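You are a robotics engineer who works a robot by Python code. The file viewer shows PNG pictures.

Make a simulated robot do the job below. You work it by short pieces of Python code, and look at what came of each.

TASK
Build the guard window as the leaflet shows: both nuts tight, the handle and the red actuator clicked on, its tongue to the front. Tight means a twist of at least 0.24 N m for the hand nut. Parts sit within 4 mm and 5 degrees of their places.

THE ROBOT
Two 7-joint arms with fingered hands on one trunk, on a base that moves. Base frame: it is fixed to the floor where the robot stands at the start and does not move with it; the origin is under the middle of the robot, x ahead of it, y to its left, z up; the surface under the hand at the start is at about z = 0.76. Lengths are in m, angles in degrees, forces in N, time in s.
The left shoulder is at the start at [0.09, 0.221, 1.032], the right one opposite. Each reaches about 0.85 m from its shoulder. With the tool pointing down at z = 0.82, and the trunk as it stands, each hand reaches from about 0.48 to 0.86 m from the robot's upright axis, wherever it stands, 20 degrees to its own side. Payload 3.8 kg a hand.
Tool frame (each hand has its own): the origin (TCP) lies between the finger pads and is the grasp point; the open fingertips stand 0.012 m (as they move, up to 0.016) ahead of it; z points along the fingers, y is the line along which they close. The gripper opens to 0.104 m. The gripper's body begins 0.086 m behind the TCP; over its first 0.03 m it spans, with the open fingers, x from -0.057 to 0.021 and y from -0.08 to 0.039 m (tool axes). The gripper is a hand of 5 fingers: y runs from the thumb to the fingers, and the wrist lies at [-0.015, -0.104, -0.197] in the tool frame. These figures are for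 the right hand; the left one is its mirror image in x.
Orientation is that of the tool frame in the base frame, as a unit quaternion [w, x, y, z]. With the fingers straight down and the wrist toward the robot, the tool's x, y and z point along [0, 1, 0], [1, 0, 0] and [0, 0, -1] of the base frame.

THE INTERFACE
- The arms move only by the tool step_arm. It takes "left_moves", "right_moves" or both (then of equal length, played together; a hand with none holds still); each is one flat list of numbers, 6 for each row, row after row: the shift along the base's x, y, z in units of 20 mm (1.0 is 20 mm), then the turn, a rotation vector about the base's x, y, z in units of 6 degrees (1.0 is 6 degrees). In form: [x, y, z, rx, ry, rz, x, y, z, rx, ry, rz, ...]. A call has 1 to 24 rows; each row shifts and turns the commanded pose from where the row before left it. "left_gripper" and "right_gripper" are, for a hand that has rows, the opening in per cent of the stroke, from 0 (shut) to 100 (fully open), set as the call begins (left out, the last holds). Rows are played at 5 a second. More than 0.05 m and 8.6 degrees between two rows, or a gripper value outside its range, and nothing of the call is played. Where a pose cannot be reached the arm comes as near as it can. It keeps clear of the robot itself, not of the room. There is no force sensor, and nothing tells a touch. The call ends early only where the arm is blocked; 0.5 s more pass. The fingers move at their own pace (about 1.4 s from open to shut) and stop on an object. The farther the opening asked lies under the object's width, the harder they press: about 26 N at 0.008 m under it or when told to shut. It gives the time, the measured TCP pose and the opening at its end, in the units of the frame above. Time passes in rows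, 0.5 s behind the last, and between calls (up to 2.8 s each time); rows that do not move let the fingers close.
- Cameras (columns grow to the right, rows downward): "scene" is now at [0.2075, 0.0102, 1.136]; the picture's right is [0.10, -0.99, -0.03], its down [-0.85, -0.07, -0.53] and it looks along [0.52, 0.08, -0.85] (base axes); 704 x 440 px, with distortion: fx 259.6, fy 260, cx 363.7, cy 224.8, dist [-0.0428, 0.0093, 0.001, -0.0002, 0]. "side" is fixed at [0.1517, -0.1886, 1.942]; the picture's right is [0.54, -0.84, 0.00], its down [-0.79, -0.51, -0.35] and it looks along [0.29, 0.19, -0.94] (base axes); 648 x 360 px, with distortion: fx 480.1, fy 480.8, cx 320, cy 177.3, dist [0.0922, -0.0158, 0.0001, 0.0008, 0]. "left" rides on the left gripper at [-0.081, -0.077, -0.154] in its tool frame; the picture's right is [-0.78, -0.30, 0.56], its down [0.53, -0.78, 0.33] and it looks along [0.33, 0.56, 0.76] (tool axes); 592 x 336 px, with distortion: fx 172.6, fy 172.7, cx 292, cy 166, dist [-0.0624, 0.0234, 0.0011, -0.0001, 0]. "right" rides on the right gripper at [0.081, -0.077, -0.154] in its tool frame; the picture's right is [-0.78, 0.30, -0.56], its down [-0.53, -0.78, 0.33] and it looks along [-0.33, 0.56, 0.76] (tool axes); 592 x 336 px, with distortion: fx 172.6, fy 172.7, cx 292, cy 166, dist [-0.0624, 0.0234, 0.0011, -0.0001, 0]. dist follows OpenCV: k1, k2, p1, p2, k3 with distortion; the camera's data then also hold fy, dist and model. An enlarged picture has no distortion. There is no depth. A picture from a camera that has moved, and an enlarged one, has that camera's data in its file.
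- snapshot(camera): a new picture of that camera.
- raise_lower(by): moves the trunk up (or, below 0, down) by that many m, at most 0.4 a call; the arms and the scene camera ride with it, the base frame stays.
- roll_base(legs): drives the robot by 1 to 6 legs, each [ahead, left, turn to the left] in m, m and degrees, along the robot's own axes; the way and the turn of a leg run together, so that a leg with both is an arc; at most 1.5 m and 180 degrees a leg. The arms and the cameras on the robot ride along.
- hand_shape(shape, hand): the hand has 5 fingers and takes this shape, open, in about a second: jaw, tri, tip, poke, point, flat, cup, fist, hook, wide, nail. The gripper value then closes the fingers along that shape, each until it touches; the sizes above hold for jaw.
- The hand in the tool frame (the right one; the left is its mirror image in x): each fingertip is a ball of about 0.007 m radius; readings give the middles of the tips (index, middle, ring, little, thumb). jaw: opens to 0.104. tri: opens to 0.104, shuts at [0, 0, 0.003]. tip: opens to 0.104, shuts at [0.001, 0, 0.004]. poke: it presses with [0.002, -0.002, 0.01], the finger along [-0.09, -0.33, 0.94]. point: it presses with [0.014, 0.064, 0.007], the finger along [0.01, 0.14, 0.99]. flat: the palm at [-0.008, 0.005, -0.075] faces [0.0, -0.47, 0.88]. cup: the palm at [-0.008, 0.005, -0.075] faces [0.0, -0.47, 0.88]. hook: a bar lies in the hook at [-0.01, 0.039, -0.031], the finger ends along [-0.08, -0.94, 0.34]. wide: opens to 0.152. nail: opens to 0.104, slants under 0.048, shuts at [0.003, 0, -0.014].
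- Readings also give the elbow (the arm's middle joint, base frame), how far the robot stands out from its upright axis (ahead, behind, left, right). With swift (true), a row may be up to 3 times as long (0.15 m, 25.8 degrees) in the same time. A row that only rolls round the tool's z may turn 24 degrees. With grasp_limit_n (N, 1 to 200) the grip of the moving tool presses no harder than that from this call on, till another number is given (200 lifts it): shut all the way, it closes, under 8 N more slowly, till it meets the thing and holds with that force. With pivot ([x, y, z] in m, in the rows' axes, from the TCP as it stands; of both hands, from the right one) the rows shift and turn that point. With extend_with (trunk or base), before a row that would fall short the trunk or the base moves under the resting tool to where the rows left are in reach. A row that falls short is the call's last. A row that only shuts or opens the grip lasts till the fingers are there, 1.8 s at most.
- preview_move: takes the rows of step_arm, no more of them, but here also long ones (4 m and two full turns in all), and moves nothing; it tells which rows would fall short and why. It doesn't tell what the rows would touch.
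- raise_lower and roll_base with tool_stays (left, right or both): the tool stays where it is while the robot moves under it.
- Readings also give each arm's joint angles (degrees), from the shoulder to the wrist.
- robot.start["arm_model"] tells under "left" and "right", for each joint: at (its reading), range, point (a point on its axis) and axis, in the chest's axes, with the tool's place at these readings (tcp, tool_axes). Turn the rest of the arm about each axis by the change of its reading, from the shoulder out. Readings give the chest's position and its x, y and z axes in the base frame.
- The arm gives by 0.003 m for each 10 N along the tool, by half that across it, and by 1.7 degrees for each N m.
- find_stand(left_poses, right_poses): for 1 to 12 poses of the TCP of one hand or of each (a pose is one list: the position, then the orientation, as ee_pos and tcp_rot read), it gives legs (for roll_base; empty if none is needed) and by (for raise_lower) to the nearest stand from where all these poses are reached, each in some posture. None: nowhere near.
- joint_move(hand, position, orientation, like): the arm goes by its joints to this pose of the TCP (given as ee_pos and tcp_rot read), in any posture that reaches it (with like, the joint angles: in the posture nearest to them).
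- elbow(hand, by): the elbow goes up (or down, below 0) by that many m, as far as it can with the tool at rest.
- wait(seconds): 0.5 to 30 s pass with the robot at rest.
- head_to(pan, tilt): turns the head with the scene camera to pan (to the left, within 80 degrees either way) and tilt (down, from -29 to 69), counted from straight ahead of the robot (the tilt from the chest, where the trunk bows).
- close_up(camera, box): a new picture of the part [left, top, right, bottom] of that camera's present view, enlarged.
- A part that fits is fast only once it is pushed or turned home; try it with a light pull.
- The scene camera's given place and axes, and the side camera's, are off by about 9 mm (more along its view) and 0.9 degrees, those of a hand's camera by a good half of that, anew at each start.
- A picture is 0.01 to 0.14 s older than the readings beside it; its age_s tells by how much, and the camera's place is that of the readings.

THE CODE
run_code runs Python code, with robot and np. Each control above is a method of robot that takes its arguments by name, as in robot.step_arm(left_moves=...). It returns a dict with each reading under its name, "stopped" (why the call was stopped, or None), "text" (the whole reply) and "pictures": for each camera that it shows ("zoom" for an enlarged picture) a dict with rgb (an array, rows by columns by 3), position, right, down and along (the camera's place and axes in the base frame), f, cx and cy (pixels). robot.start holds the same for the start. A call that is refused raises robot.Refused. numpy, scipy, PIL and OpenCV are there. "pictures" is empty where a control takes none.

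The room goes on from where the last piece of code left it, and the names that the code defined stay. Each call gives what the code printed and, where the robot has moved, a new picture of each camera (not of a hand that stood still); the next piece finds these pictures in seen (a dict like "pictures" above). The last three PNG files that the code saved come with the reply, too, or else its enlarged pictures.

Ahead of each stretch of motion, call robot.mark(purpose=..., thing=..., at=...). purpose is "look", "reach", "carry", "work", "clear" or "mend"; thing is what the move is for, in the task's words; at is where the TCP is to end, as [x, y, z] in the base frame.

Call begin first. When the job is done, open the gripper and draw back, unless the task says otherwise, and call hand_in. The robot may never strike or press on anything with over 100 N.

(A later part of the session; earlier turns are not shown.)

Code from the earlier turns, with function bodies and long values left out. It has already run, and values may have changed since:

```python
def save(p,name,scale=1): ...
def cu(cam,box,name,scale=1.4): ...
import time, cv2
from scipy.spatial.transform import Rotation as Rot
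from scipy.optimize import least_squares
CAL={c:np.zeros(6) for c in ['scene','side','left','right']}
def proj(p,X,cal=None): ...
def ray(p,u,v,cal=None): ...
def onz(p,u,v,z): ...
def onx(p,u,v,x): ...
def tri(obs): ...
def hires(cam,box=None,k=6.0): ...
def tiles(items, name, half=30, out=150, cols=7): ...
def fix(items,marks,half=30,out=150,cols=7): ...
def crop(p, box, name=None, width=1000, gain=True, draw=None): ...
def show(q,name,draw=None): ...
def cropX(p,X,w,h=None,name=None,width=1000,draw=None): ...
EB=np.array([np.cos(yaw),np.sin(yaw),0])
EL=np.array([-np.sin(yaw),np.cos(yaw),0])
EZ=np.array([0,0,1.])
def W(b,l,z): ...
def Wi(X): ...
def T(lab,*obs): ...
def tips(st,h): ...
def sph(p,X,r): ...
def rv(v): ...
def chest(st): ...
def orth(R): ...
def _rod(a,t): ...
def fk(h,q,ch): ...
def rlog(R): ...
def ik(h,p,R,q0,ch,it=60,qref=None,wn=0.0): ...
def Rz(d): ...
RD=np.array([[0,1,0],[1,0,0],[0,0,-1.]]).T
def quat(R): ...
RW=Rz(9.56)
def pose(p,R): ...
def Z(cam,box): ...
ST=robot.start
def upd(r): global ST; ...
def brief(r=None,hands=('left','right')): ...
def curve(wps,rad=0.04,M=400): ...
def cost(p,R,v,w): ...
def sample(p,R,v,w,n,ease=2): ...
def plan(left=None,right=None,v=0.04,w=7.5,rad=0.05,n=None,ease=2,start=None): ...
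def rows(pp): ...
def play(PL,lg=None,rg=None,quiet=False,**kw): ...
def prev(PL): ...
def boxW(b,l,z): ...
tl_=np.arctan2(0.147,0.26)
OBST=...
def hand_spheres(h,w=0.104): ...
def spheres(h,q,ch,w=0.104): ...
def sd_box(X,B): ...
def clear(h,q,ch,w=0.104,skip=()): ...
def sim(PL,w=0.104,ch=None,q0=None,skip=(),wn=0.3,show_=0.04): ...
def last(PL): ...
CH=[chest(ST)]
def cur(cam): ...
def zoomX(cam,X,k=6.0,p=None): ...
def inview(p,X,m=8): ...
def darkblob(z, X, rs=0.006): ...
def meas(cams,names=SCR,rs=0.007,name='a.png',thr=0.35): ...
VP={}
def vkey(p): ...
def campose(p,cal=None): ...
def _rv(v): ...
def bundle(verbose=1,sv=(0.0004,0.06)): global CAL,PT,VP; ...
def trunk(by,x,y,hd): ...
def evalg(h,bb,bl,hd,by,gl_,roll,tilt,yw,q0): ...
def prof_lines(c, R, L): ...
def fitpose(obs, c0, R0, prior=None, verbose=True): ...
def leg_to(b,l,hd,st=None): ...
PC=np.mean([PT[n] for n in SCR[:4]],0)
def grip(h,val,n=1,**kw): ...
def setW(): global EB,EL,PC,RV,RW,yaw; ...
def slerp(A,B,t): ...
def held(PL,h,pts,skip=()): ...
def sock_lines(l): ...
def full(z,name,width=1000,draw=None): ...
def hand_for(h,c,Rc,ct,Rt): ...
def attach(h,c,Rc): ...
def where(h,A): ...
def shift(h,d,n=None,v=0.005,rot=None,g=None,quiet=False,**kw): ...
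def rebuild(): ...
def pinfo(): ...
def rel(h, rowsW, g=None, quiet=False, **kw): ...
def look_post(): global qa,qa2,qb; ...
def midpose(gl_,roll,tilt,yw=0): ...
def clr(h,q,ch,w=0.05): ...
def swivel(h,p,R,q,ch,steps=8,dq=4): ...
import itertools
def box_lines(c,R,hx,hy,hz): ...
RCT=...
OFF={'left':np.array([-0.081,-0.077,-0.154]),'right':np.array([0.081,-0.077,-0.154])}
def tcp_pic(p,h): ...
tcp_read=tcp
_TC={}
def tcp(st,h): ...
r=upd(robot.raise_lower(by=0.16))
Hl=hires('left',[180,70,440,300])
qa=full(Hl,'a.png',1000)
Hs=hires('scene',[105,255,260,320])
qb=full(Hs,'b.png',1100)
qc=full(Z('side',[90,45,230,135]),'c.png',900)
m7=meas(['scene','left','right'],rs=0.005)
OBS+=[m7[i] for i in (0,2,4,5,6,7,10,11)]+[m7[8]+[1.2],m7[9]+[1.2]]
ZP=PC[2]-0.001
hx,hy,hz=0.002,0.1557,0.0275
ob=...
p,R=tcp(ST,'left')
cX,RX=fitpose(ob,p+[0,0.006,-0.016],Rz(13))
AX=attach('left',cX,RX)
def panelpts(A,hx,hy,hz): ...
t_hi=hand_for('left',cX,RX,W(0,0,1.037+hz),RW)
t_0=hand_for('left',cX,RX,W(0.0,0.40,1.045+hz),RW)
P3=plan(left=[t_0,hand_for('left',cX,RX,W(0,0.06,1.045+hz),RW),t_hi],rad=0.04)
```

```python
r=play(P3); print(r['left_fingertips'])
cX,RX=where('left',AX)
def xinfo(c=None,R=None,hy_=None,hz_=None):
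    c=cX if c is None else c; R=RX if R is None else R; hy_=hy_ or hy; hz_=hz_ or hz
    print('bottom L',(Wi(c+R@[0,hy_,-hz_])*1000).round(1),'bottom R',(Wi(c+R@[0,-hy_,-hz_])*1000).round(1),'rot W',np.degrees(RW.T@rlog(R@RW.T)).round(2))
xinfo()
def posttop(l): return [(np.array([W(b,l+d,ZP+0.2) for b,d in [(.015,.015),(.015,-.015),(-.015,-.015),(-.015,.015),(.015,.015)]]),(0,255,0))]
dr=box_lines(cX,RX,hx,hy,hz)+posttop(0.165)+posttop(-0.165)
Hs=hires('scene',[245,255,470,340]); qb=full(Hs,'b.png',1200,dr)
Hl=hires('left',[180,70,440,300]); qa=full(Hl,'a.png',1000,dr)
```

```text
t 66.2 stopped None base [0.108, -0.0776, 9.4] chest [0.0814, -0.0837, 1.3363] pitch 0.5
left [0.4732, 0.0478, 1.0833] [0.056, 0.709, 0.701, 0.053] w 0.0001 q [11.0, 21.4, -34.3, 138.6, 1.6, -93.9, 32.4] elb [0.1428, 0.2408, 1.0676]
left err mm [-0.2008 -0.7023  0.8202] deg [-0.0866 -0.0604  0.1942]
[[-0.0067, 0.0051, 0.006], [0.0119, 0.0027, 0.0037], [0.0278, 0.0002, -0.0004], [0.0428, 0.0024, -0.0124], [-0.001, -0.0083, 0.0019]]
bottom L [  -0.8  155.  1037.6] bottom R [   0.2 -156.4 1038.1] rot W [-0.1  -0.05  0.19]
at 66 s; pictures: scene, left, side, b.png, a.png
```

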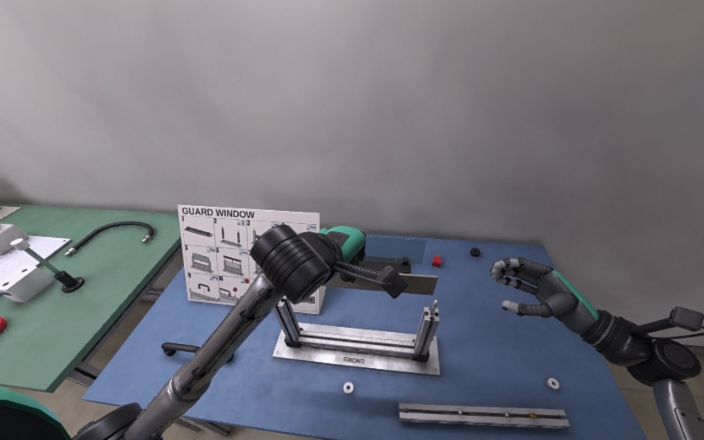

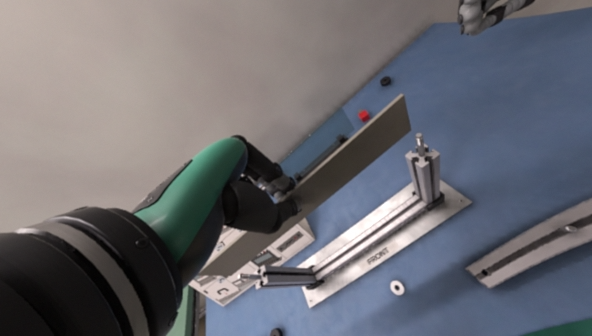

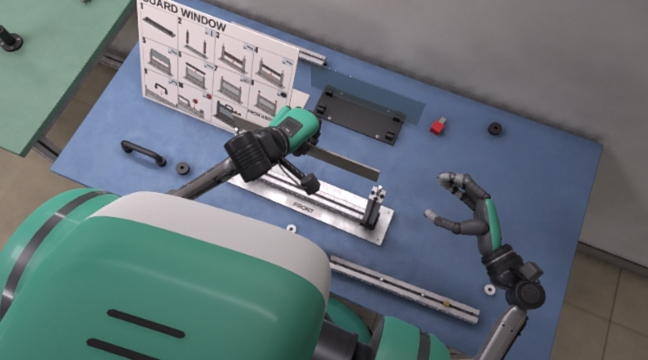

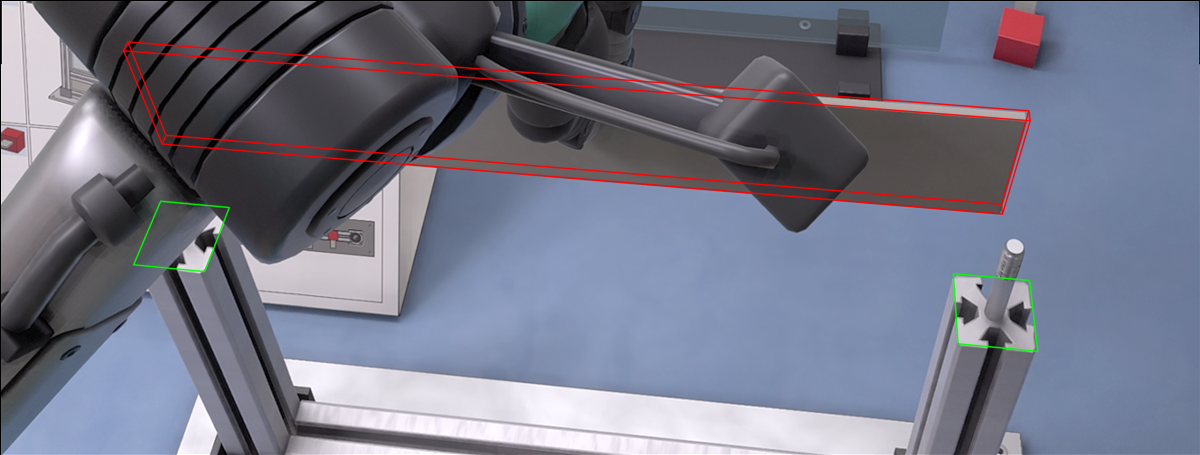

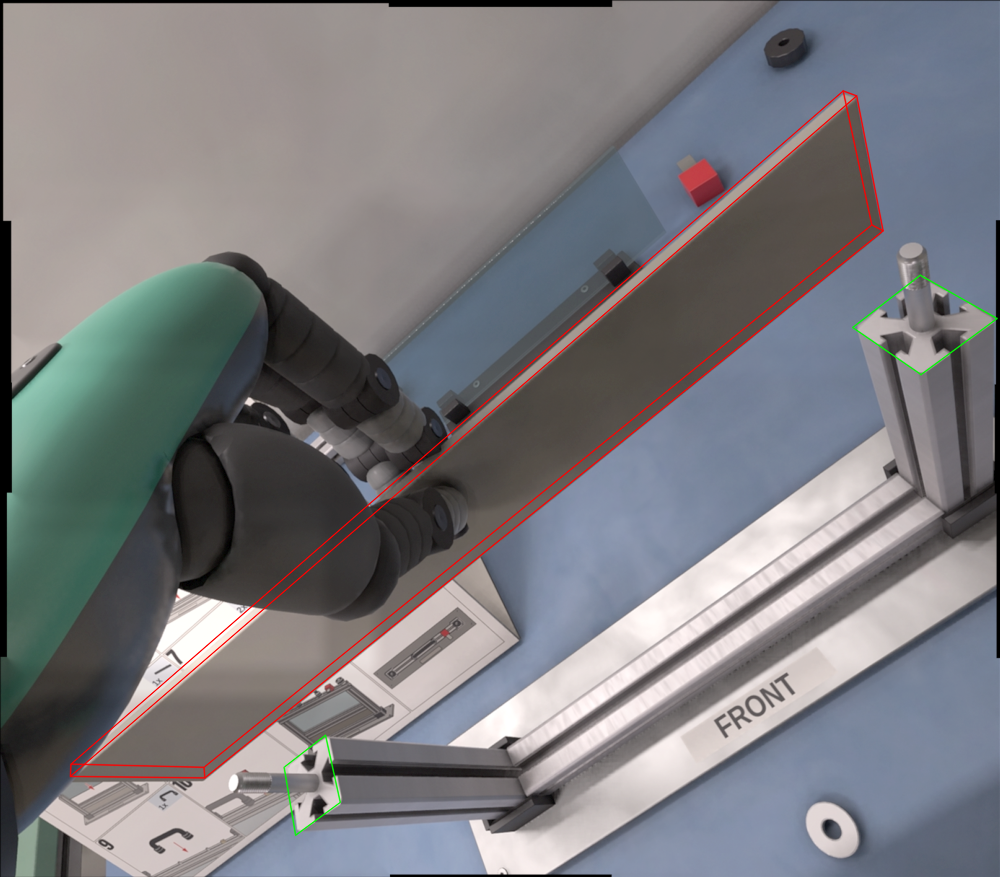

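```python
r=play(plan(left=[hand_for('left',cX,RX,W(0,0,ZP+0.205+hz),RW)],v=0.02,ease=1))
cX,RX=where('left',AX); xinfo()
dr=box_lines(cX,RX,hx,hy,hz)+posttop(0.165)+posttop(-0.165)
pl=cur('left')
qa=cropX(zoomX('left',W(0,0.155,0.975),p=pl),W(0,0.155,0.98),0.09,0.07,'a.png',700,dr)
qb=cropX(zoomX('left',W(0,-0.155,0.975),p=pl),W(0,-0.155,0.98),0.09,0.07,'b.png',700,dr)
qc=cropX(zoomX('scene',W(0,-0.155,0.975)),W(0,-0.155,0.98),0.09,0.07,'c.png',700,dr)
```

```text
t 67.6 stopped None base [0.108, -0.0776, 9.4] chest [0.0811, -0.0833, 1.3363] pitch 0.4
left [0.4728, 0.0492, 1.0172] [0.054, 0.712, 0.698, 0.052] w 0.0001 q [3.4, 25.0, -36.1, 133.5, -2.6, -81.1, 34.7] elb [0.1029, 0.2553, 1.0628]
left err mm [-1.8452  0.7821 -2.1169] deg [ 0.0884  0.1309 -0.1141]
bottom L [ -1.5 156.9 971.6] bottom R [  -2.1 -154.5  971. ] rot W [ 0.11  0.11 -0.11]
at 68 s; pictures: scene, left, side, a.png, b.png, c.png
```

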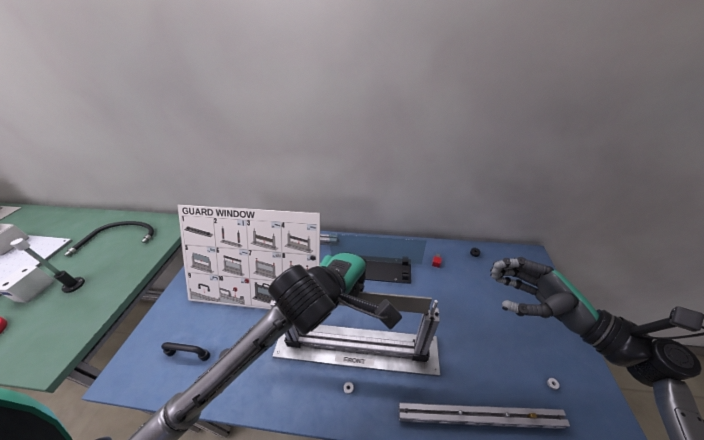

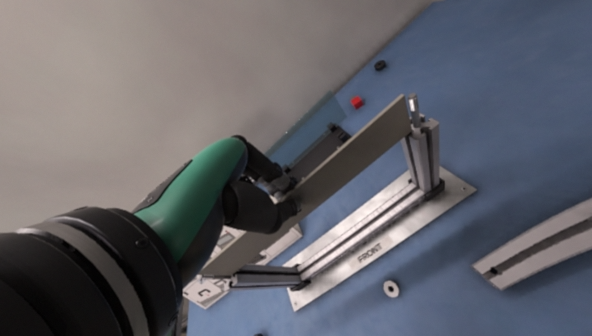

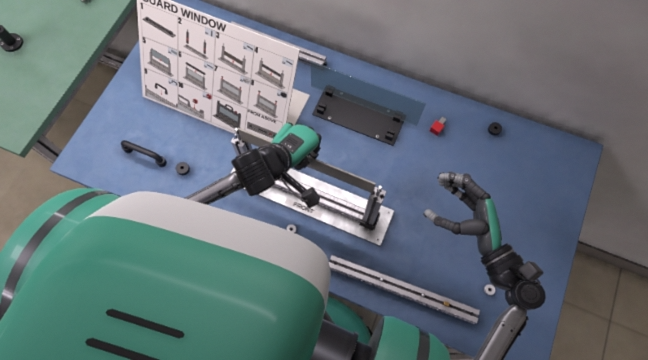

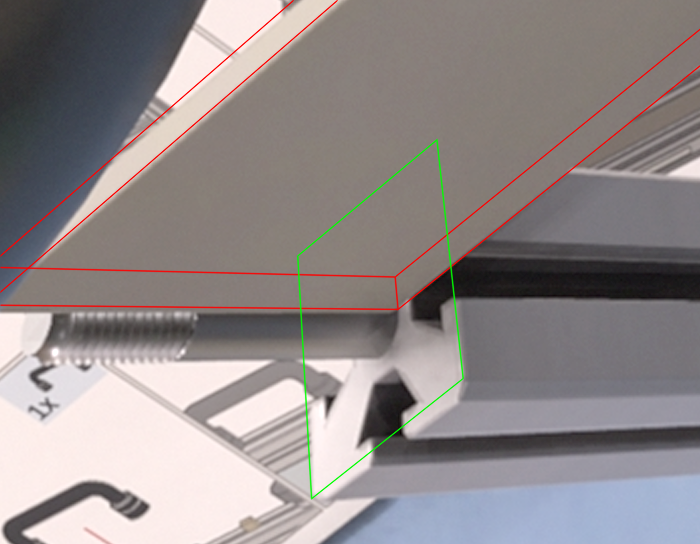

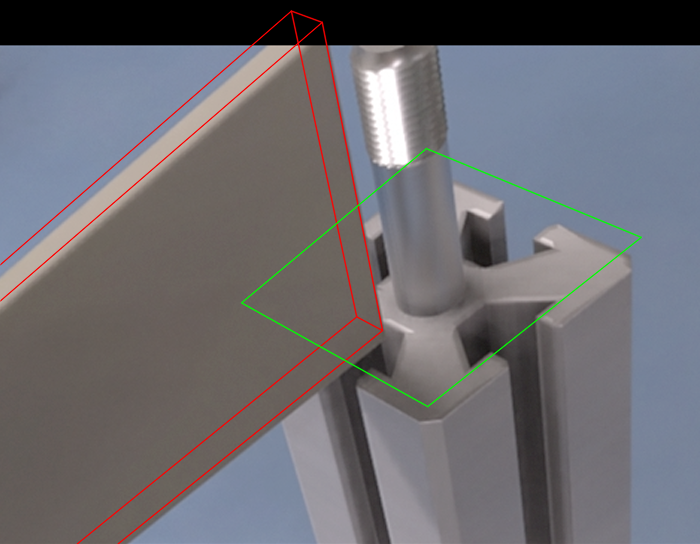

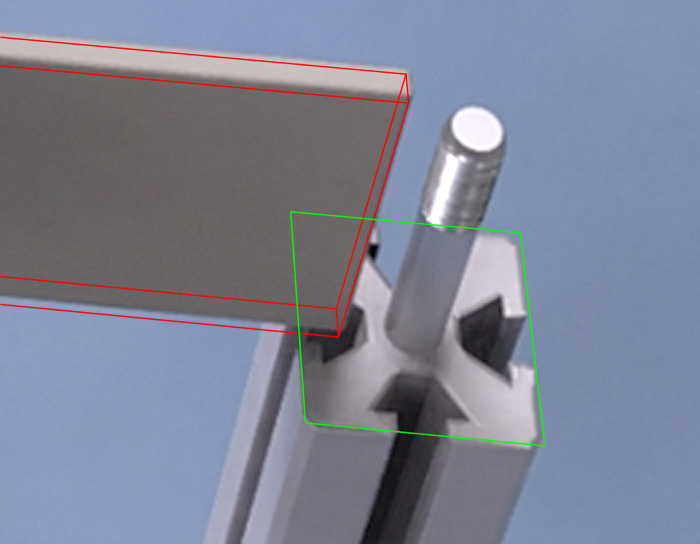

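```python
T('FL corner',(qb,428,421),(qc,307,424)); T('FR corner',(qb,631,262),(qc,540,441)); T('front slot lip L',(qb,507,364),(qc,392,432)); T('front slot lip R',(qb,557,327),(qc,455,437))
T('panel bottom corner',(qb,382,331),(qc,339,332))
print(ZP)
```

```text
FL corner [ 0.4862 -0.0968  0.9623] W [ -12.6708 -151.1988  962.3451] [0.73, 0.73]
FR corner [ 0.4917 -0.1259  0.9618] W [ -12.0899 -180.8673  961.8081] [1.12, 1.12]
front slot lip L [ 0.4869 -0.1073  0.9638] W [ -13.7078 -161.6725  963.7633] [0.97, 0.97]
front slot lip R [ 0.49   -0.1155  0.9605] W [ -12.0207 -170.3148  960.472 ] [1.2, 1.2]
panel bottom corner [ 0.4961 -0.0988  0.9702] W [  -3.2891 -154.8594  970.1939] [0.32, 0.32]
0.7684402232936401
at 68 s; pictures: none, as the robot has not moved
```

```python
r_=robot.snapshot(camera='left'); print(r_['text'][:300]); pl2=dict(r_['pictures']['left'],cam='left'); print(pl['position'],pl2['position'],pl['along'],pl2['along'],pl['age_s'],pl2['age_s'],qb['position'])
m8=meas(['left'],rs=0.006,name='c.png')
qa=cropX(zoomX('left',W(0,0.155,0.975),p=pl2),W(0,0.155,0.98),0.09,0.07,'a.png',700,dr)
qb=cropX(zoomX('left',W(0,-0.155,0.975),p=pl2),W(0,-0.155,0.98),0.09,0.07,'b.png',700,dr)
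```

```text
taken
[ 0.372  -0.0297  1.1573] [ 0.372  -0.0297  1.1573] [ 0.6704  0.3207 -0.6691] [ 0.6704  0.3207 -0.6691] 0.026 0.026 [ 0.372  -0.0297  1.1573]
0 left pFL 1.15 [-1.3  4. ] | 1 left pFR 1.25 [0.4 8.7] | 2 left rFL 0.77 [-0.2  2.9] | 3 left rFR 0.82 [0.6 3.8] |
at 68 s; pictures: c.png, a.png, b.png
```

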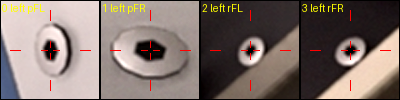

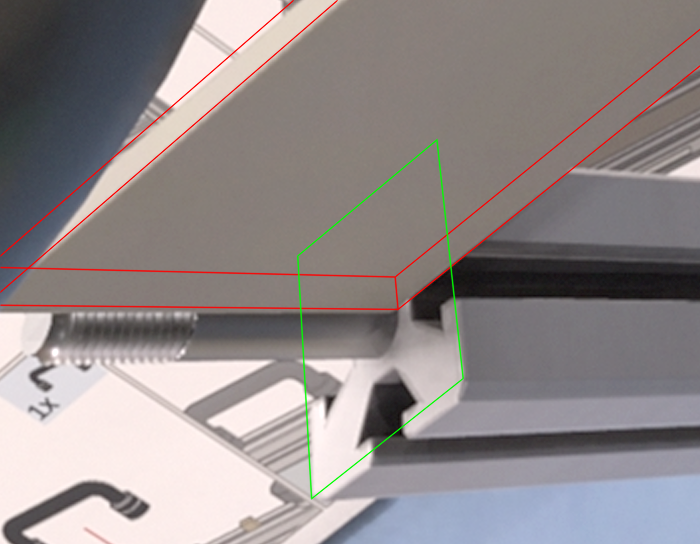

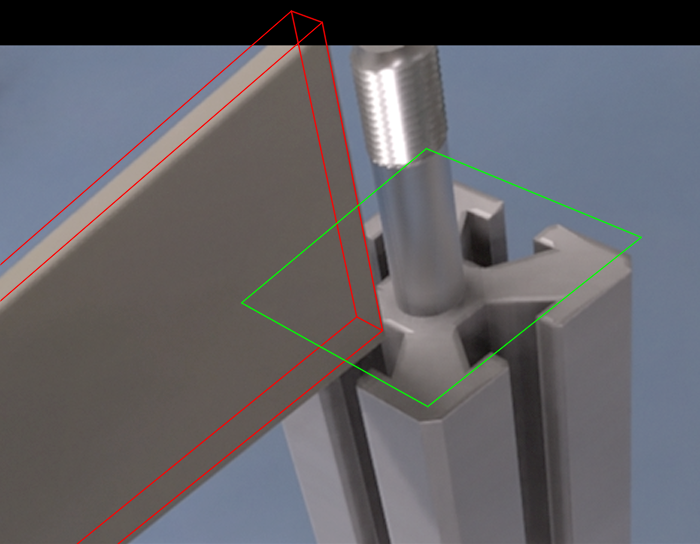

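```python
def localize(obs,sv=(0.0012,0.12),verbose=True):
    # obs: (X or name, pic,u,v[,sigma px]) all from one view
    p0=obs[0][1]; campose(p0); k=p0['_k']
    def f(x):
        cal={**CAL,k:x}; r=[]
        for o in obs:
            X=PT[o[0]] if isinstance(o[0],str) else o[0]; campose(o[1])
            r+=list((proj(o[1],X,cal)-np.array(o[2:4]))/(o[4] if len(o)>4 else 0.6))
        return np.r_[r,x[:3]/sv[0],x[3:]/np.radians(sv[1])]
    s=least_squares(f,np.zeros(6),x_scale=1e-3); VP[k]=s.x
    if verbose: print(p0['cam'],'shift W mm',(RW.T@p0['_R']@s.x[:3]*1000).round(1),'rot W',np.degrees(RW.T@p0['_R']@s.x[3:]).round(2),'res',s.fun[:-6].round(1))
    h=p0['cam']
    if h in OFF:
        R=p0['_R']@_rv(s.x[3:])@RCT[h].T; _TC[(h,ST['time'])]=(np.array(p0['position'])+p0['_R']@s.x[:3]-R@OFF[h],R)
k=0.0144; zt=ZP+0.2
localize(m8+[(W(-k,-0.165+k,zt),qb,428,421,6),(W(-k,-0.165-k,zt),qb,631,262,6),(W(-k,0.165-k,zt),qa,463,378,6),(W(-k,0.165+k,zt),qa,317,503,6)])
cX,RX=where('left',AX); xinfo(); print(tcp(ST,'left')[0],tcp_read(ST,'left')[0])
```

```text
left shift W mm [ 1.2 -1.2  1. ] rot W [-0.08 -0.    0.12] res [-0.  -0.2 -0.4 -0.4  0.8  0.6  0.2  0.2  0.2 -0.6  0.5 -0.9 -0.8  1.5 -0.7 -0.3]
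bottom L [ -0.7 155.7 972.4] bottom R [  -0.7 -155.7  972.2] rot W [0.03 0.11 0.  ]
[0.4744 0.0482 1.0177] [0.4728 0.0492 1.0172]
at 68 s; pictures: none, as the robot has not moved
```

```python
CMD={h:tcp(ST,h) for h in ('left','right')}
def fuse(h):
    a=tcp_read(ST,h); b=tcp_pic(cur(h),h); return (a[0]+b[0])/2, slerp(orth(a[1]),b[1],0.6)
def tcp(st,h):
    if st is not ST: return tcp_read(st,h)
    k=(h,st['time'])
    if k not in _TC: _TC[k]=fuse(h)
    return _TC[k][0].copy(),_TC[k][1].copy()
_step=robot.step_arm
def step(**a):
    r=upd(robot.step_arm(**a))
    for h in ('left','right'):
        if h+'_moves' in a:
            p,R=CMD[h]
            for row in np.array(a[h+'_moves']).reshape(-1,6): p=p+row[:3]*0.02; R=_rv(np.radians(row[3:]*6))@R
            CMD[h]=(p,R)
    if r['stopped']:
        print('STOPPED',r['stopped'])
        for h in ('left','right'):
            if h+'_moves' in a: CMD[h]=tcp(ST,h)
    return r
def report(h):
    p,R=tcp(ST,h); print(h,'t',ST['time'],'TCP W',(Wi(p)*1000).round(1),'meas-cmd mm',(RW.T@(p-CMD[h][0])*1000).round(1),'deg',np.degrees(RW.T@rlog(R@CMD[h][1].T)).round(2),'w',ST[h+'_gripper_width'],'q',np.round(ST[h+'_joint angles']).astype(int).tolist(),'elbW',Wi(ST[h+'_elbow']).round(3),'chest z',ST['chest position'][2])
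def resync(hs=('left','right')):
    for h in hs: CMD[h]=tcp(ST,h)
def plan(left=None,right=None,v=0.04,w=7.5,rad=0.05,n=None,ease=2,start=None):
    C={}
    for h,wp in (('left',left),('right',right)):
        if wp is not None: C[h]=curve([(start or {}).get(h) or CMD[h]]+list(wp),rad)
    if n is None: n=max(int(np.ceil(cost(*C[h],v,w)[-1]))+ease for h in C)
    return {h:sample(*C[h],v,w,n,ease) for h in C}
def play(PL,lg=None,rg=None,**kw):
    RW_={h:rows(PL[h]) for h in PL}; n=len(next(iter(RW_.values()))); k=int(np.ceil(n/24)); m=int(np.ceil(n/k))
    for i in range(0,n,m):
        a={h+'_moves':[float(x) for x in RW_[h][i:i+m].ravel()] for h in RW_}
        if i==0:
            if lg is not None:a['left_gripper']=lg
            if rg is not None:a['right_gripper']=rg
        r=step(**a,**kw)
        if r['stopped']: break
    for h in PL: report(h)
    return r
def rel(h,rowsW,g=None,**kw):
    A=np.array([list(r)+[0]*(6-len(r)) for r in rowsW],float); B=np.c_[A[:,:3]@RW.T/20,A[:,3:]@RW.T/6]
    a={h+'_moves':[float(x) for x in B.ravel()]}
    if g is not None: a[h+'_gripper']=g
    r=step(**a,**kw); report(h); return r
def grip(h,val,n=1,**kw):
    r=rel(h,[[0,0,0]]*n,g=val,**kw); print(r[h+'_fingertips']); return r
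def hand_at(A,ct,Rt):
    R=Rt@A[1].T; return ct-R@A[0],R
def mark(purpose,thing,at): robot.mark(purpose=purpose,thing=thing,at=[float(x) for x in at])
r=play(plan(left=[hand_at(AX,W(0,0,ZP+0.175+hz),RW)],v=0.008,ease=1))
cX,RX=where('left',AX); xinfo(); print(ST['left_fingertips'])
dr=box_lines(cX,RX,hx,hy,hz)+posttop(0.165)+posttop(-0.165)
pl=cur('left')
qa=cropX(zoomX('left',W(0,0.155,0.975),p=pl),W(0,0.155,0.975),0.09,0.07,'a.png',600,dr)
qb=cropX(zoomX('left',W(0,-0.155,0.975),p=pl),W(0,-0.155,0.975),0.09,0.07,'b.png',600,dr)
```

```text
left t 69.1 TCP W [  1.1  -4.8 988.6] meas-cmd mm [ 0.7  1.4 -0.3] deg [0.15 0.24 0.08] w 0.0001 q [1, 26, -37, 130, -4, -76, 36] elbW [-0.344  0.263  1.068] chest z 1.3363
bottom L [  0.3 157.2 943.6] bottom R [   0.7 -154.2  942.8] rot W [0.15 0.24 0.08]
[[-0.0067, 0.0051, 0.006], [0.0105, 0.0031, 0.0043], [0.0275, 0.0015, -0.0001], [0.0428, 0.0024, -0.0124], [0.0001, -0.0077, 0.0021]]
at 69 s; pictures: scene, left, side, a.png, b.png
```

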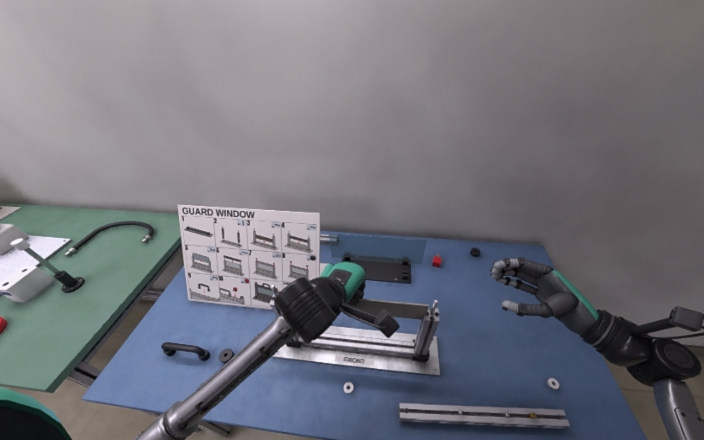

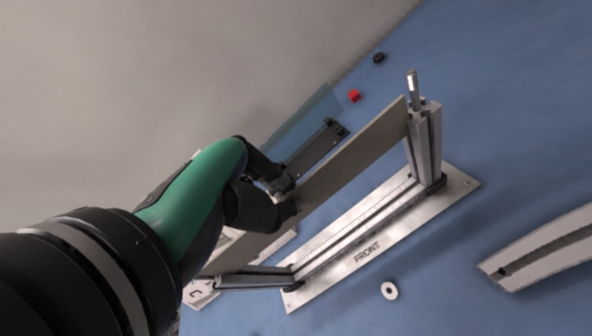

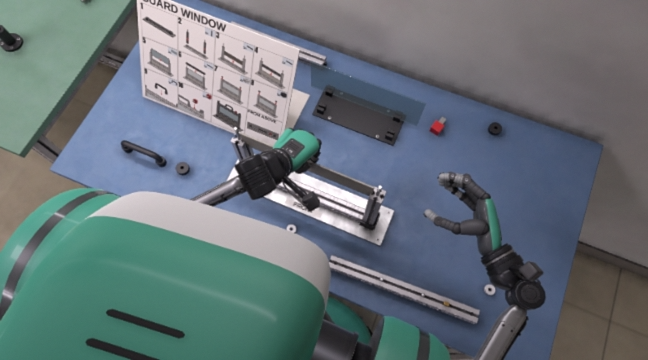

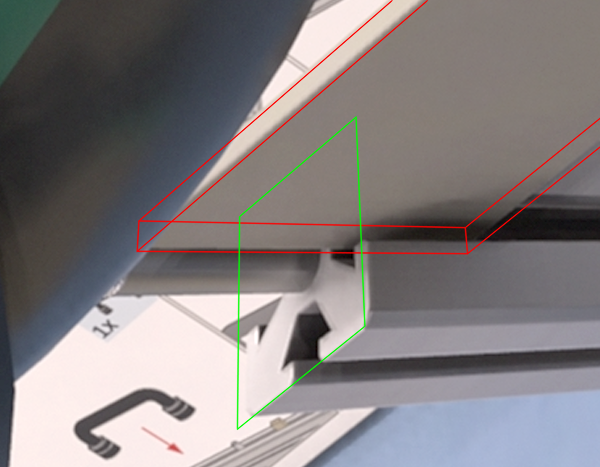

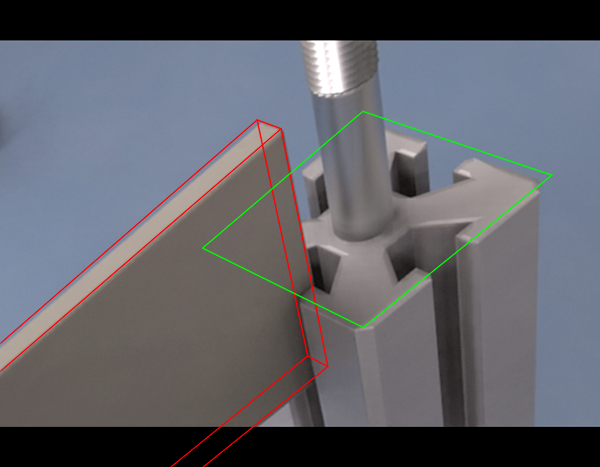

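```python
P=plan(left=[hand_at(AX,W(0,0,ZP+0.04+hz),RW)],v=0.02,ease=1); sim(P,0.004,wn=0)
P2=plan(left=[hand_at(AX,W(0,0,ZP+0.0205+hz),RW)],v=0.007,ease=0,start=last(P))
PL={'left':(np.vstack([P['left'][0],P2['left'][0][1:]]),Rot.concatenate([P['left'][1],P2['left'][1][1:]]))}
r=play(PL)
cX,RX=where('left',AX); xinfo(); print(ST['left_fingertips'])
dr=box_lines(W(0,0,ZP+0.021+hz),RW,hx,hy,hz)
qa=full(Z('left',[190,60,440,300]),'a.png',1100,dr); qb=full(Z('scene',[270,290,450,380]),'b.png',1100,dr)
```

```text
left n 8 ikerr 0.0 qend [ -4.  25. -40. 110. -14. -53.  43.] margin [ 62.  48. 107.  14. 150.  40. 129.] {}
left t 71.7 TCP W [  0.1  -5.9 834.6] meas-cmd mm [-0.4  0.3  0.2] deg [0.18 0.18 0.09] w 0.0001 q [-5, 24, -40, 107, -16, -50, 44] elbW [-0.373  0.252  1.06 ] chest z 1.3345
bottom L [ -0.8 156.1 789.6] bottom R [  -0.3 -155.3  788.7] rot W [0.18 0.18 0.09]
[[-0.0067, 0.0051, 0.006], [0.0105, 0.0031, 0.0043], [0.0275, 0.0015, -0.0001], [0.0428, 0.0024, -0.0124], [0.0001, -0.0077, 0.0021]]
at 72 s; pictures: scene, left, side, a.png, b.png
```

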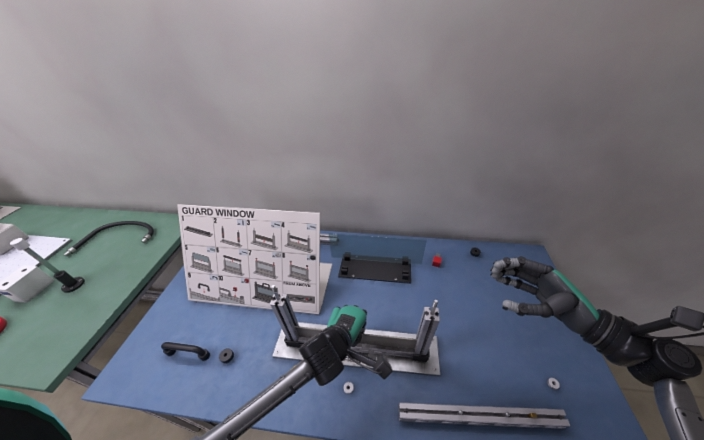

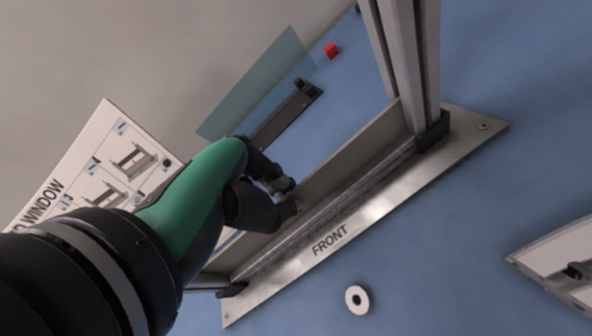

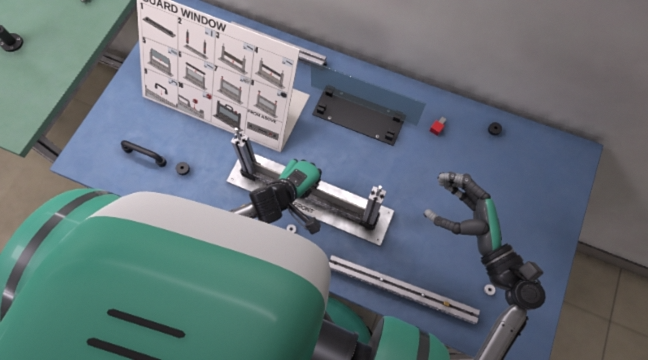

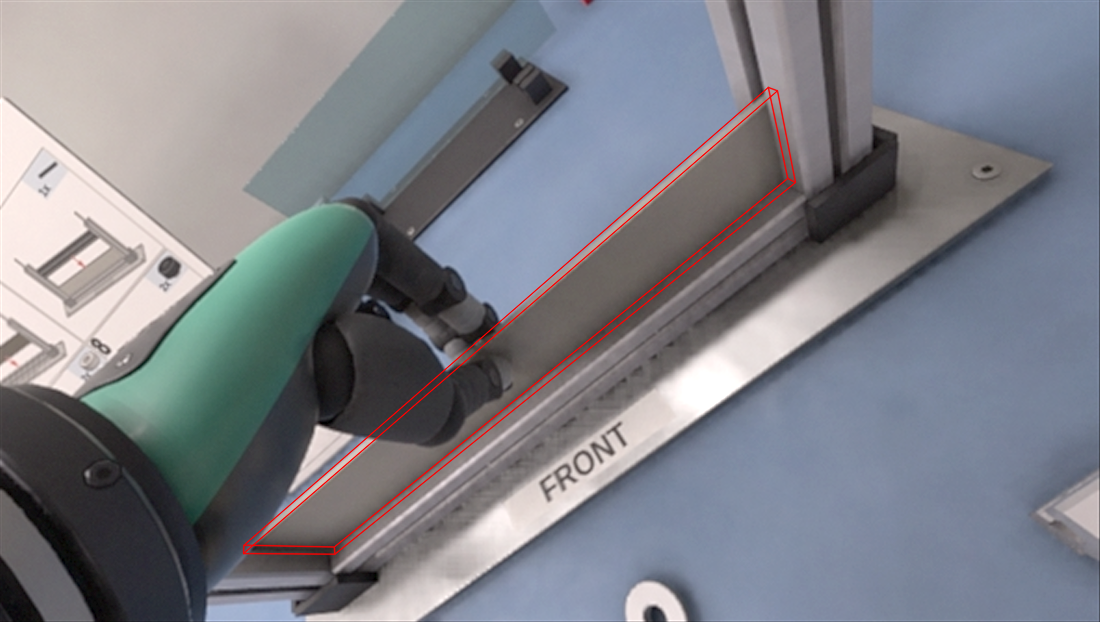

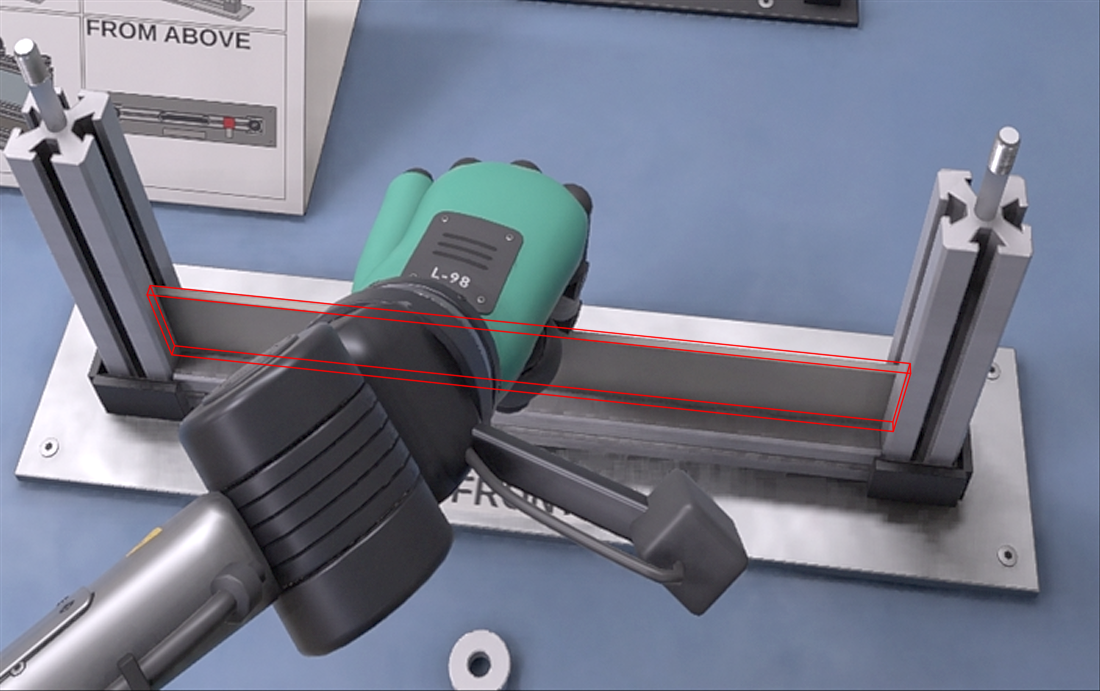

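```python
OBST['dark']=boxW((-0.004,0.004),(-0.156,0.156),(ZP+0.02,ZP+0.077))
OBST['leaflet']=(W(0.159,0.331,0.895),RW@rv([0,tl_,0]),np.array([0.004,0.211,0.151]))
OB2=dict(OBST)
def midpose(gl_,roll,tilt,yw=0):
    R=RW@Rz(yw)@rv([0,np.radians(tilt),0])@rv([np.radians(roll),0,0])@RD
    return W(0.377,gl_,0.775)-R@[0,0,0.004],R
t0=time.time(); RES=[]
for by,hd,bl,gl_ in itertools.product([0.12,0.06,0.0,-0.05],[0,12,24,36],[0.0,0.08,0.16,0.24],[0.16,0.19]):
    bb=-0.375 if by<0.03 else -0.225-0.155*np.cos(np.radians(hd))-0.135*np.sin(np.radians(hd))
    X=W(bb,bl,0); ch=trunk(by,X[0],X[1],9.6+hd); p,R=midpose(gl_,7,8)
    q,e,ea=ik('right',p,R,[85,45,-65,75,60,-60,55],ch)
    if e>0.001 or q[3]<25: continue
    L=[(min(v[0] for v in clr('right',qq,ch).values()),qq) for qq in swivel('right',p,R,q,ch,4)]
    i=int(np.argmax([x[0] for x in L])); RES.append((L[i][0],by,round(bb,3),hd,bl,gl_,[x[0] for x in L],L[i][1].round(0),{k:v for k,v in clr('right',L[i][1],ch).items() if v[0]<0.04}))
RES.sort(key=lambda r:-r[0])
for g in (0.16,0.19):
  for by in (0.12,0.06,0.0,-0.05):
    for r_ in [x for x in RES if x[1]==by and x[5]==g][:3]: print(*r_)
```

```text
0.003 0.12 -0.43 36 0.16 0.16 [0.0, 0.002, 0.003, 0.003, 0.003, 0.003, 0.003, 0.002, 0.001] [ 64.  40. -52.  38.  52. -52.  36.] {'table': (0.029, 'hand'), 'leaflet': (0.003, 'fore'), 'pane': (0.008, 'hand')}
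-0.002 0.12 -0.43 36 0.24 0.16 [-0.005, -0.003, -0.002, -0.002, -0.002, -0.002, -0.003, -0.004, -0.005] [ 59.  51. -51.  45.  60. -50.  31.] {'table': (0.029, 'hand'), 'leaflet': (-0.002, 'fore'), 'pane': (0.008, 'hand')}
0.008 0.06 -0.422 24 0.16 0.16 [0.005, 0.006, 0.008, 0.008, 0.008, 0.008, 0.008, 0.008, 0.007] [ 77.  28. -53.  42.  47. -61.  36.] {'table': (0.029, 'hand'), 'leaflet': (0.008, 'fore'), 'pane': (0.008, 'hand')}
0.008 0.06 -0.43 36 0.0 0.16 [0.008, 0.008, 0.008, 0.008, 0.008, 0.008, 0.008, 0.008, 0.008] [ 79.  18. -35.  26.  26. -61.  40.] {'table': (0.029, 'hand'), 'leaflet': (0.011, 'fore'), 'pane': (0.008, 'hand')}
0.008 0.06 -0.43 36 0.08 0.16 [0.008, 0.008, 0.008, 0.008, 0.008, 0.008, 0.008, 0.008, 0.008] [ 67.  34. -34.  49.  34. -68.  40.] {'table': (0.029, 'hand'), 'leaflet': (0.016, 'fore'), 'pane': (0.008, 'hand'), 'postR': (0.035, 'elbow')}
0.008 0.0 -0.375 12 0.08 0.16 [0.008, 0.008, 0.008, 0.008, 0.008, 0.008, 0.008, 0.008, 0.008] [ 84.   3. -39.  44.  25. -75.  40.] {'table': (0.029, 'hand'), 'leaflet': (0.019, 'fore'), 'pane': (0.008, 'hand'), 'dark': (0.03, 'elbow'), 'postR': (0.025, 'elbow'), 'studR': (0.039, 'elbow')}
0.008 0.0 -0.375 12 0.16 0.16 [0.004, 0.008, 0.008, 0.008, 0.008, 0.008, 0.008, 0.008, 0.008] [ 81.  19. -46.  59.  37. -77.  40.] {'table': (0.029, 'hand'), 'leaflet': (0.021, 'fore'), 'pane': (0.008, 'hand'), 'dark': (0.016, 'elbow'), 'postR': (0.027, 'elbow')}
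0.008 0.0 -0.375 12 0.24 0.16 [-0.006, 0.007, 0.008, 0.008, 0.008, 0.008, 0.008, 0.008, 0.008] [ 81.  33. -52.  66.  49. -74.  39.] {'table': (0.029, 'hand'), 'leaflet': (0.018, 'fore'), 'pane': (0.008, 'hand'), 'dark': (0.022, 'elbow'), 'postR': (0.039, 'elbow')}
0.008 -0.05 -0.375 0 0.16 0.16 [-0.0, 0.006, 0.008, 0.008, 0.008, 0.008, 0.008, 0.008, 0.008] [ 98.  -0. -54.  42.  43. -75.  37.] {'table': (0.029, 'hand'), 'leaflet': (0.016, 'fore'), 'pane': (0.008, 'hand'), 'dark': (0.014, 'elbow')}
0.008 -0.05 -0.375 0 0.24 0.16 [-0.023, -0.014, -0.003, 0.008, 0.008, 0.008, 0.008, 0.008, 0.008] [ 98.  15. -61.  54.  54. -75.  36.] {'table': (0.029, 'hand'), 'leaflet': (0.015, 'fore'), 'pane': (0.008, 'hand'), 'dark': (0.009, 'elbow')}
0.008 -0.05 -0.375 12 0.16 0.16 [-0.014, -0.006, 0.005, 0.008, 0.008, 0.008, 0.008, 0.008, 0.008] [ 95.  27. -60.  67.  51. -80.  48.] {'table': (0.029, 'hand'), 'leaflet': (0.029, 'wrist'), 'pane': (0.008, 'hand'), 'dark': (0.018, 'elbow'), 'postR': (0.014, 'elbow'), 'studR': (0.029, 'elbow')}
-0.021 0.12 -0.43 36 0.16 0.19 [-0.021, -0.021, -0.021, -0.021, -0.021, -0.021, -0.022, -0.023, -0.024] [ 63.  31. -34.  32.  36. -55.  32.] {'table': (0.029, 'hand'), 'leaflet': (-0.021, 'fore'), 'pane': (0.017, 'hand')}
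-0.022 0.12 -0.43 36 0.24 0.19 [-0.022, -0.022, -0.022, -0.023, -0.023, -0.024, -0.024, -0.025, -0.026] [ 55.  42. -33.  44.  45. -55.  29.] {'table': (0.029, 'hand'), 'leaflet': (-0.022, 'fore'), 'pane': (0.017, 'hand')}
-0.004 0.06 -0.43 36 0.08 0.19 [-0.006, -0.005, -0.005, -0.004, -0.005, -0.005, -0.006, -0.007, -0.009] [ 79.  35. -61.  43.  51. -61.  48.] {'table': (0.029, 'hand'), 'leaflet': (-0.004, 'fore'), 'pane': (0.017, 'hand')}
-0.006 0.06 -0.43 36 0.16 0.19 [-0.006, -0.006, -0.006, -0.006, -0.006, -0.007, -0.008, -0.009, -0.011] [ 62.  41. -33.  57.  39. -68.  39.] {'table': (0.029, 'hand'), 'leaflet': (-0.006, 'fore'), 'pane': (0.017, 'hand')}
-0.011 0.06 -0.43 36 0.24 0.19 [-0.011, -0.011, -0.012, -0.012, -0.013, -0.014, -0.014, -0.016, -0.017] [ 55.  53. -31.  62.  48. -65.  36.] {'table': (0.029, 'hand'), 'leaflet': (-0.011, 'fore'), 'pane': (0.017, 'hand')}
0.017 0.0 -0.375 36 0.08 0.19 [0.017, 0.017, 0.015, 0.013, 0.014, 0.017, 0.017, 0.017, 0.015] [ 66.  42. -34.  79.  36. -84.  54.] {'table': (0.029, 'hand'), 'leaflet': (0.021, 'fore'), 'pane': (0.017, 'hand'), 'dark': (0.035, 'elbow'), 'postR': (0.025, 'upper'), 'studR': (0.039, 'upper')}
0.016 0.0 -0.375 36 0.16 0.19 [0.016, 0.016, 0.016, 0.015, 0.014, 0.014, 0.013, 0.012, 0.01] [ 58.  56. -31.  87.  45. -80.  52.] {'table': (0.029, 'hand'), 'leaflet': (0.016, 'fore'), 'pane': (0.017, 'hand'), 'dark': (0.033, 'elbow'), 'postR': (0.034, 'elbow')}
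0.015 0.0 -0.375 24 0.08 0.19 [0.013, 0.014, 0.015, 0.012, 0.01, 0.014, 0.013, 0.011, 0.009] [ 83.  26. -54.  62.  41. -77.  54.] {'table': (0.029, 'hand'), 'leaflet': (0.015, 'fore'), 'pane': (0.017, 'hand'), 'postR': (0.017, 'upper'), 'studR': (0.029, 'upper')}
0.017 -0.05 -0.375 24 0.16 0.19 [-0.008, 0.006, 0.017, 0.017, 0.017, 0.017, 0.016, 0.015, 0.013] [ 85.  42. -49.  80.  48. -85.  52.] {'table': (0.029, 'hand'), 'leaflet': (0.02, 'fore'), 'pane': (0.017, 'hand'), 'dark': (0.02, 'upper'), 'postR': (0.039, 'elbow')}
0.017 -0.05 -0.375 36 0.08 0.19 [0.013, 0.017, 0.017, 0.017, 0.014, 0.012, 0.011, 0.011, 0.013] [ 77.  49. -39.  85.  44. -90.  57.] {'table': (0.029, 'hand'), 'leaflet': (0.027, 'wrist'), 'pane': (0.017, 'hand'), 'dark': (0.024, 'upper'), 'postR': (0.027, 'upper'), 'studR': (0.038, 'upper')}
0.017 -0.05 -0.375 36 0.16 0.19 [0.016, 0.017, 0.017, 0.017, 0.017, 0.017, 0.017, 0.017, 0.016] [ 70.  63. -35.  93.  53. -85.  55.] {'table': (0.029, 'hand'), 'leaflet': (0.023, 'fore'), 'pane': (0.017, 'hand'), 'dark': (0.029, 'upper')}
at 72 s; pictures: none, as the robot has not moved
```

```python
def swiv(h,q,ch):
    _,_,P,_=fk(h,q,ch); n=P[5]-P[1]; n/=np.linalg.norm(n); e=P[3]-P[1]; e-=n*(e@n)
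    u=EZ-n*n[2]; u/=np.linalg.norm(u); o=np.cross(n,u)*(1 if h=='right' else -1)
    return np.degrees(np.arctan2(e@u,e@o))
def ik_sw(h,p,R,q,ch,psi):
    q,e,ea=ik(h,p,R,q,ch,it=40)
    for k in range(25):
        d=psi-swiv(h,q,ch)
        if abs(d)<1.5 or e>0.002: break
        pp,RR,P,A=fk(h,q,ch); J=np.vstack([np.cross(A,pp-P).T,0.2*A.T]); n=np.linalg.svd(J)[2][-1]
        g=swiv(h,q+n,ch)-swiv(h,q,ch)
        q2,e2,ea2=ik(h,p,R,q+n*np.clip(d/g,-15,15),ch,it=15)
        if e2>0.002: break
        q,e,ea=q2,e2,ea2
    return q,e,ea
def trunk(by,x,y,hd):
    pit=np.radians(np.interp(by,[-0.125,0,0.12,0.28,0.34],[28,16.4,6.85,0.45,0.0])); R=Rz(hd)@rv([0,pit,0])
    return np.array([x,y,0])+Rz(hd)@np.array([-0.0305,-0.001,0.769+by])+R@[0,0,0.287],R
print(trunk(0.28,0.108,-0.0776,9.4)[0],ST['chest position'])
def up(pr,dz,dl=0,db=0): return (pr[0]+[0,0,dz]+dl*EL+db*EB,pr[1])
g1=midpose(0.138,12,10); g2=midpose(0.11,5,9)
keys={'hi1':up(g1,0.14),'g1':g1,'dragend':up(g1,0,-0.16),'g2':g2,'lift':up(g2,0.15),'lift2':up(g2,0.3,-0.08,-0.05)}
for by,hd,bb,bl in [(0.05,32,-0.43,0.12),(0.05,32,-0.43,0.18),(0.08,42,-0.435,0.14),(0.12,52,-0.43,0.10)]:
    X=W(bb,bl,0); ch=trunk(by,X[0],X[1],9.6+hd); print('==',by,hd,bb,bl,'shoulder',Wi(fk('right',np.zeros(7)+30,ch)[2][1]).round(3))
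    for kname,(p,R) in keys.items():
        s=''; q=np.array([75,35,-55,50,50,-60,40.])
        for psi in (-50,-20,10,40,70):
            q,e,ea=ik_sw('right',p,R,q,ch,psi)
            c=clr('right',q,ch); c.pop('pane'); c.pop('table'); n=min(c,key=lambda k:c[k][0])
            s+=f" | {swiv('right',q,ch):.0f}: {c[n][0]:.3f} {n}/{c[n][1]}" if e<0.002 else ' | x'
        print(kname,'j4',round(q[3]),s)
```

```text
[ 0.0803 -0.0832  1.336 ] [0.0821, -0.0829, 1.3345]
== 0.05 32 -0.43 0.12 shoulder [-0.253 -0.031  1.091]
hi1 j4 57  | -49: 0.040 studR/elbow | -20: 0.032 studR/elbow | 10: 0.048 wall/hand | 40: 0.048 wall/hand | 42: 0.048 wall/hand
g1 j4 53  | -50: 0.029 postR/elbow | -21: 0.021 postR/elbow | 10: 0.025 studR/elbow | 40: 0.037 leaflet/wrist | 48: 0.037 leaflet/wrist
dragend j4 57  | -50: -0.050 postR/elbow | -21: -0.050 studR/elbow | 10: -0.029 studR/elbow | 40: 0.002 rack/hand | 41: 0.002 rack/hand
g2 j4 55  | -50: 0.024 postR/elbow | -21: 0.015 postR/elbow | 10: 0.019 studR/elbow | 40: 0.028 rack/hand | 47: 0.028 rack/hand
lift j4 58  | -50: 0.038 studR/elbow | -20: 0.030 studR/elbow | 10: 0.048 wall/hand | 40: 0.048 wall/hand | 40: 0.048 wall/hand
lift2 j4 69  | -50: 0.025 studR/elbow | -21: 0.043 studR/elbow | 10: 0.098 wall/hand | 23: 0.098 wall/hand | 23: 0.098 wall/hand
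== 0.05 32 -0.43 0.18 shoulder [-0.253  0.029  1.091]
hi1 j4 61  | -50: 0.048 wall/hand | -20: 0.048 wall/hand | 10: 0.048 wall/hand | 36: 0.048 wall/hand | 36: 0.048 wall/hand
g1 j4 57  | -50: 0.036 dark/elbow | -20: 0.038 leaflet/wrist | 10: 0.037 leaflet/wrist | 40: 0.037 leaflet/fore | 45: 0.035 leaflet/fore
dragend j4 53  | -50: -0.009 postR/elbow | -21: -0.022 studR/elbow | 10: -0.018 studR/elbow | 40: 0.002 rack/hand | 40: 0.002 rack/hand
g2 j4 59  | -50: 0.028 rack/hand | -20: 0.028 rack/hand | 9: 0.028 rack/hand | 40: 0.028 rack/hand | 44: 0.028 rack/hand
lift j4 62  | -50: 0.048 wall/hand | -20: 0.046 studR/elbow | 10: 0.048 wall/hand | 34: 0.048 wall/hand | 35: 0.048 wall/hand
lift2 j4 69  | -50: 0.038 studR/elbow | -20: 0.052 studR/elbow | 10: 0.098 wall/hand | 15: 0.098 wall/hand | 15: 0.098 wall/hand
== 0.08 42 -0.435 0.14 shoulder [-0.243  0.014  1.125]
hi1 j4 65  | -50: 0.048 wall/hand | -20: 0.038 studR/elbow | 10: 0.048 wall/hand | 29: 0.048 wall/hand | 29: 0.048 wall/hand
g1 j4 58  | -50: 0.039 leaflet/wrist | -21: 0.034 studR/elbow | 10: 0.037 leaflet/wrist | 40: 0.037 leaflet/wrist | 44: 0.037 leaflet/fore
dragend j4 56  | -50: -0.018 postR/elbow | -20: -0.028 studR/elbow | 10: -0.011 studR/elbow | 38: 0.002 rack/hand | 38: 0.002 rack/hand
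g2 j4 59  | -50: 0.028 rack/hand | -21: 0.027 studR/elbow | 10: 0.028 rack/hand | 40: 0.028 rack/hand | 43: 0.028 rack/hand
lift j4 66  | -50: 0.046 studR/elbow | -20: 0.037 studR/elbow | 10: 0.048 wall/hand | 27: 0.048 wall/hand | 27: 0.048 wall/hand
lift2 j4 75  | -50: 0.030 studR/elbow | -20: 0.055 studR/elbow | -1: 0.096 wall/hand | -1: 0.096 wall/hand | -1: 0.096 wall/hand
== 0.12 52 -0.43 0.1 shoulder [-0.228 -0.003  1.169]
hi1 j4 69  | -49: 0.037 studR/elbow | -21: 0.037 studR/elbow | 10: 0.048 wall/hand | 23: 0.048 wall/hand | 23: 0.048 wall/hand
g1 j4 57  | -50: 0.039 leaflet/wrist | -20: 0.036 studR/elbow | 10: 0.037 leaflet/wrist | 40: 0.037 leaflet/wrist | 47: 0.037 leaflet/wrist
dragend j4 57  | -50: -0.019 studR/elbow | -20: -0.033 studR/elbow | 9: 0.002 rack/hand | 40: 0.002 rack/hand | 40: 0.002 rack/hand
g2 j4 59  | -50: 0.028 rack/hand | -20: 0.028 rack/hand | 10: 0.028 rack/hand | 40: 0.028 rack/hand | 45: 0.028 rack/hand
lift j4 71  | -50: 0.035 studR/elbow | -21: 0.037 studR/elbow | 10: 0.048 wall/hand | 20: 0.048 wall/hand | 20: 0.048 wall/hand
lift2 j4 85  | -26: 0.055 studR/elbow | -21: 0.068 studR/elbow | 10: 0.098 wall/hand | 40: 0.098 wall/hand | 70: 0.098 wall/hand
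at 72 s; pictures: none, as the robot has not moved
```

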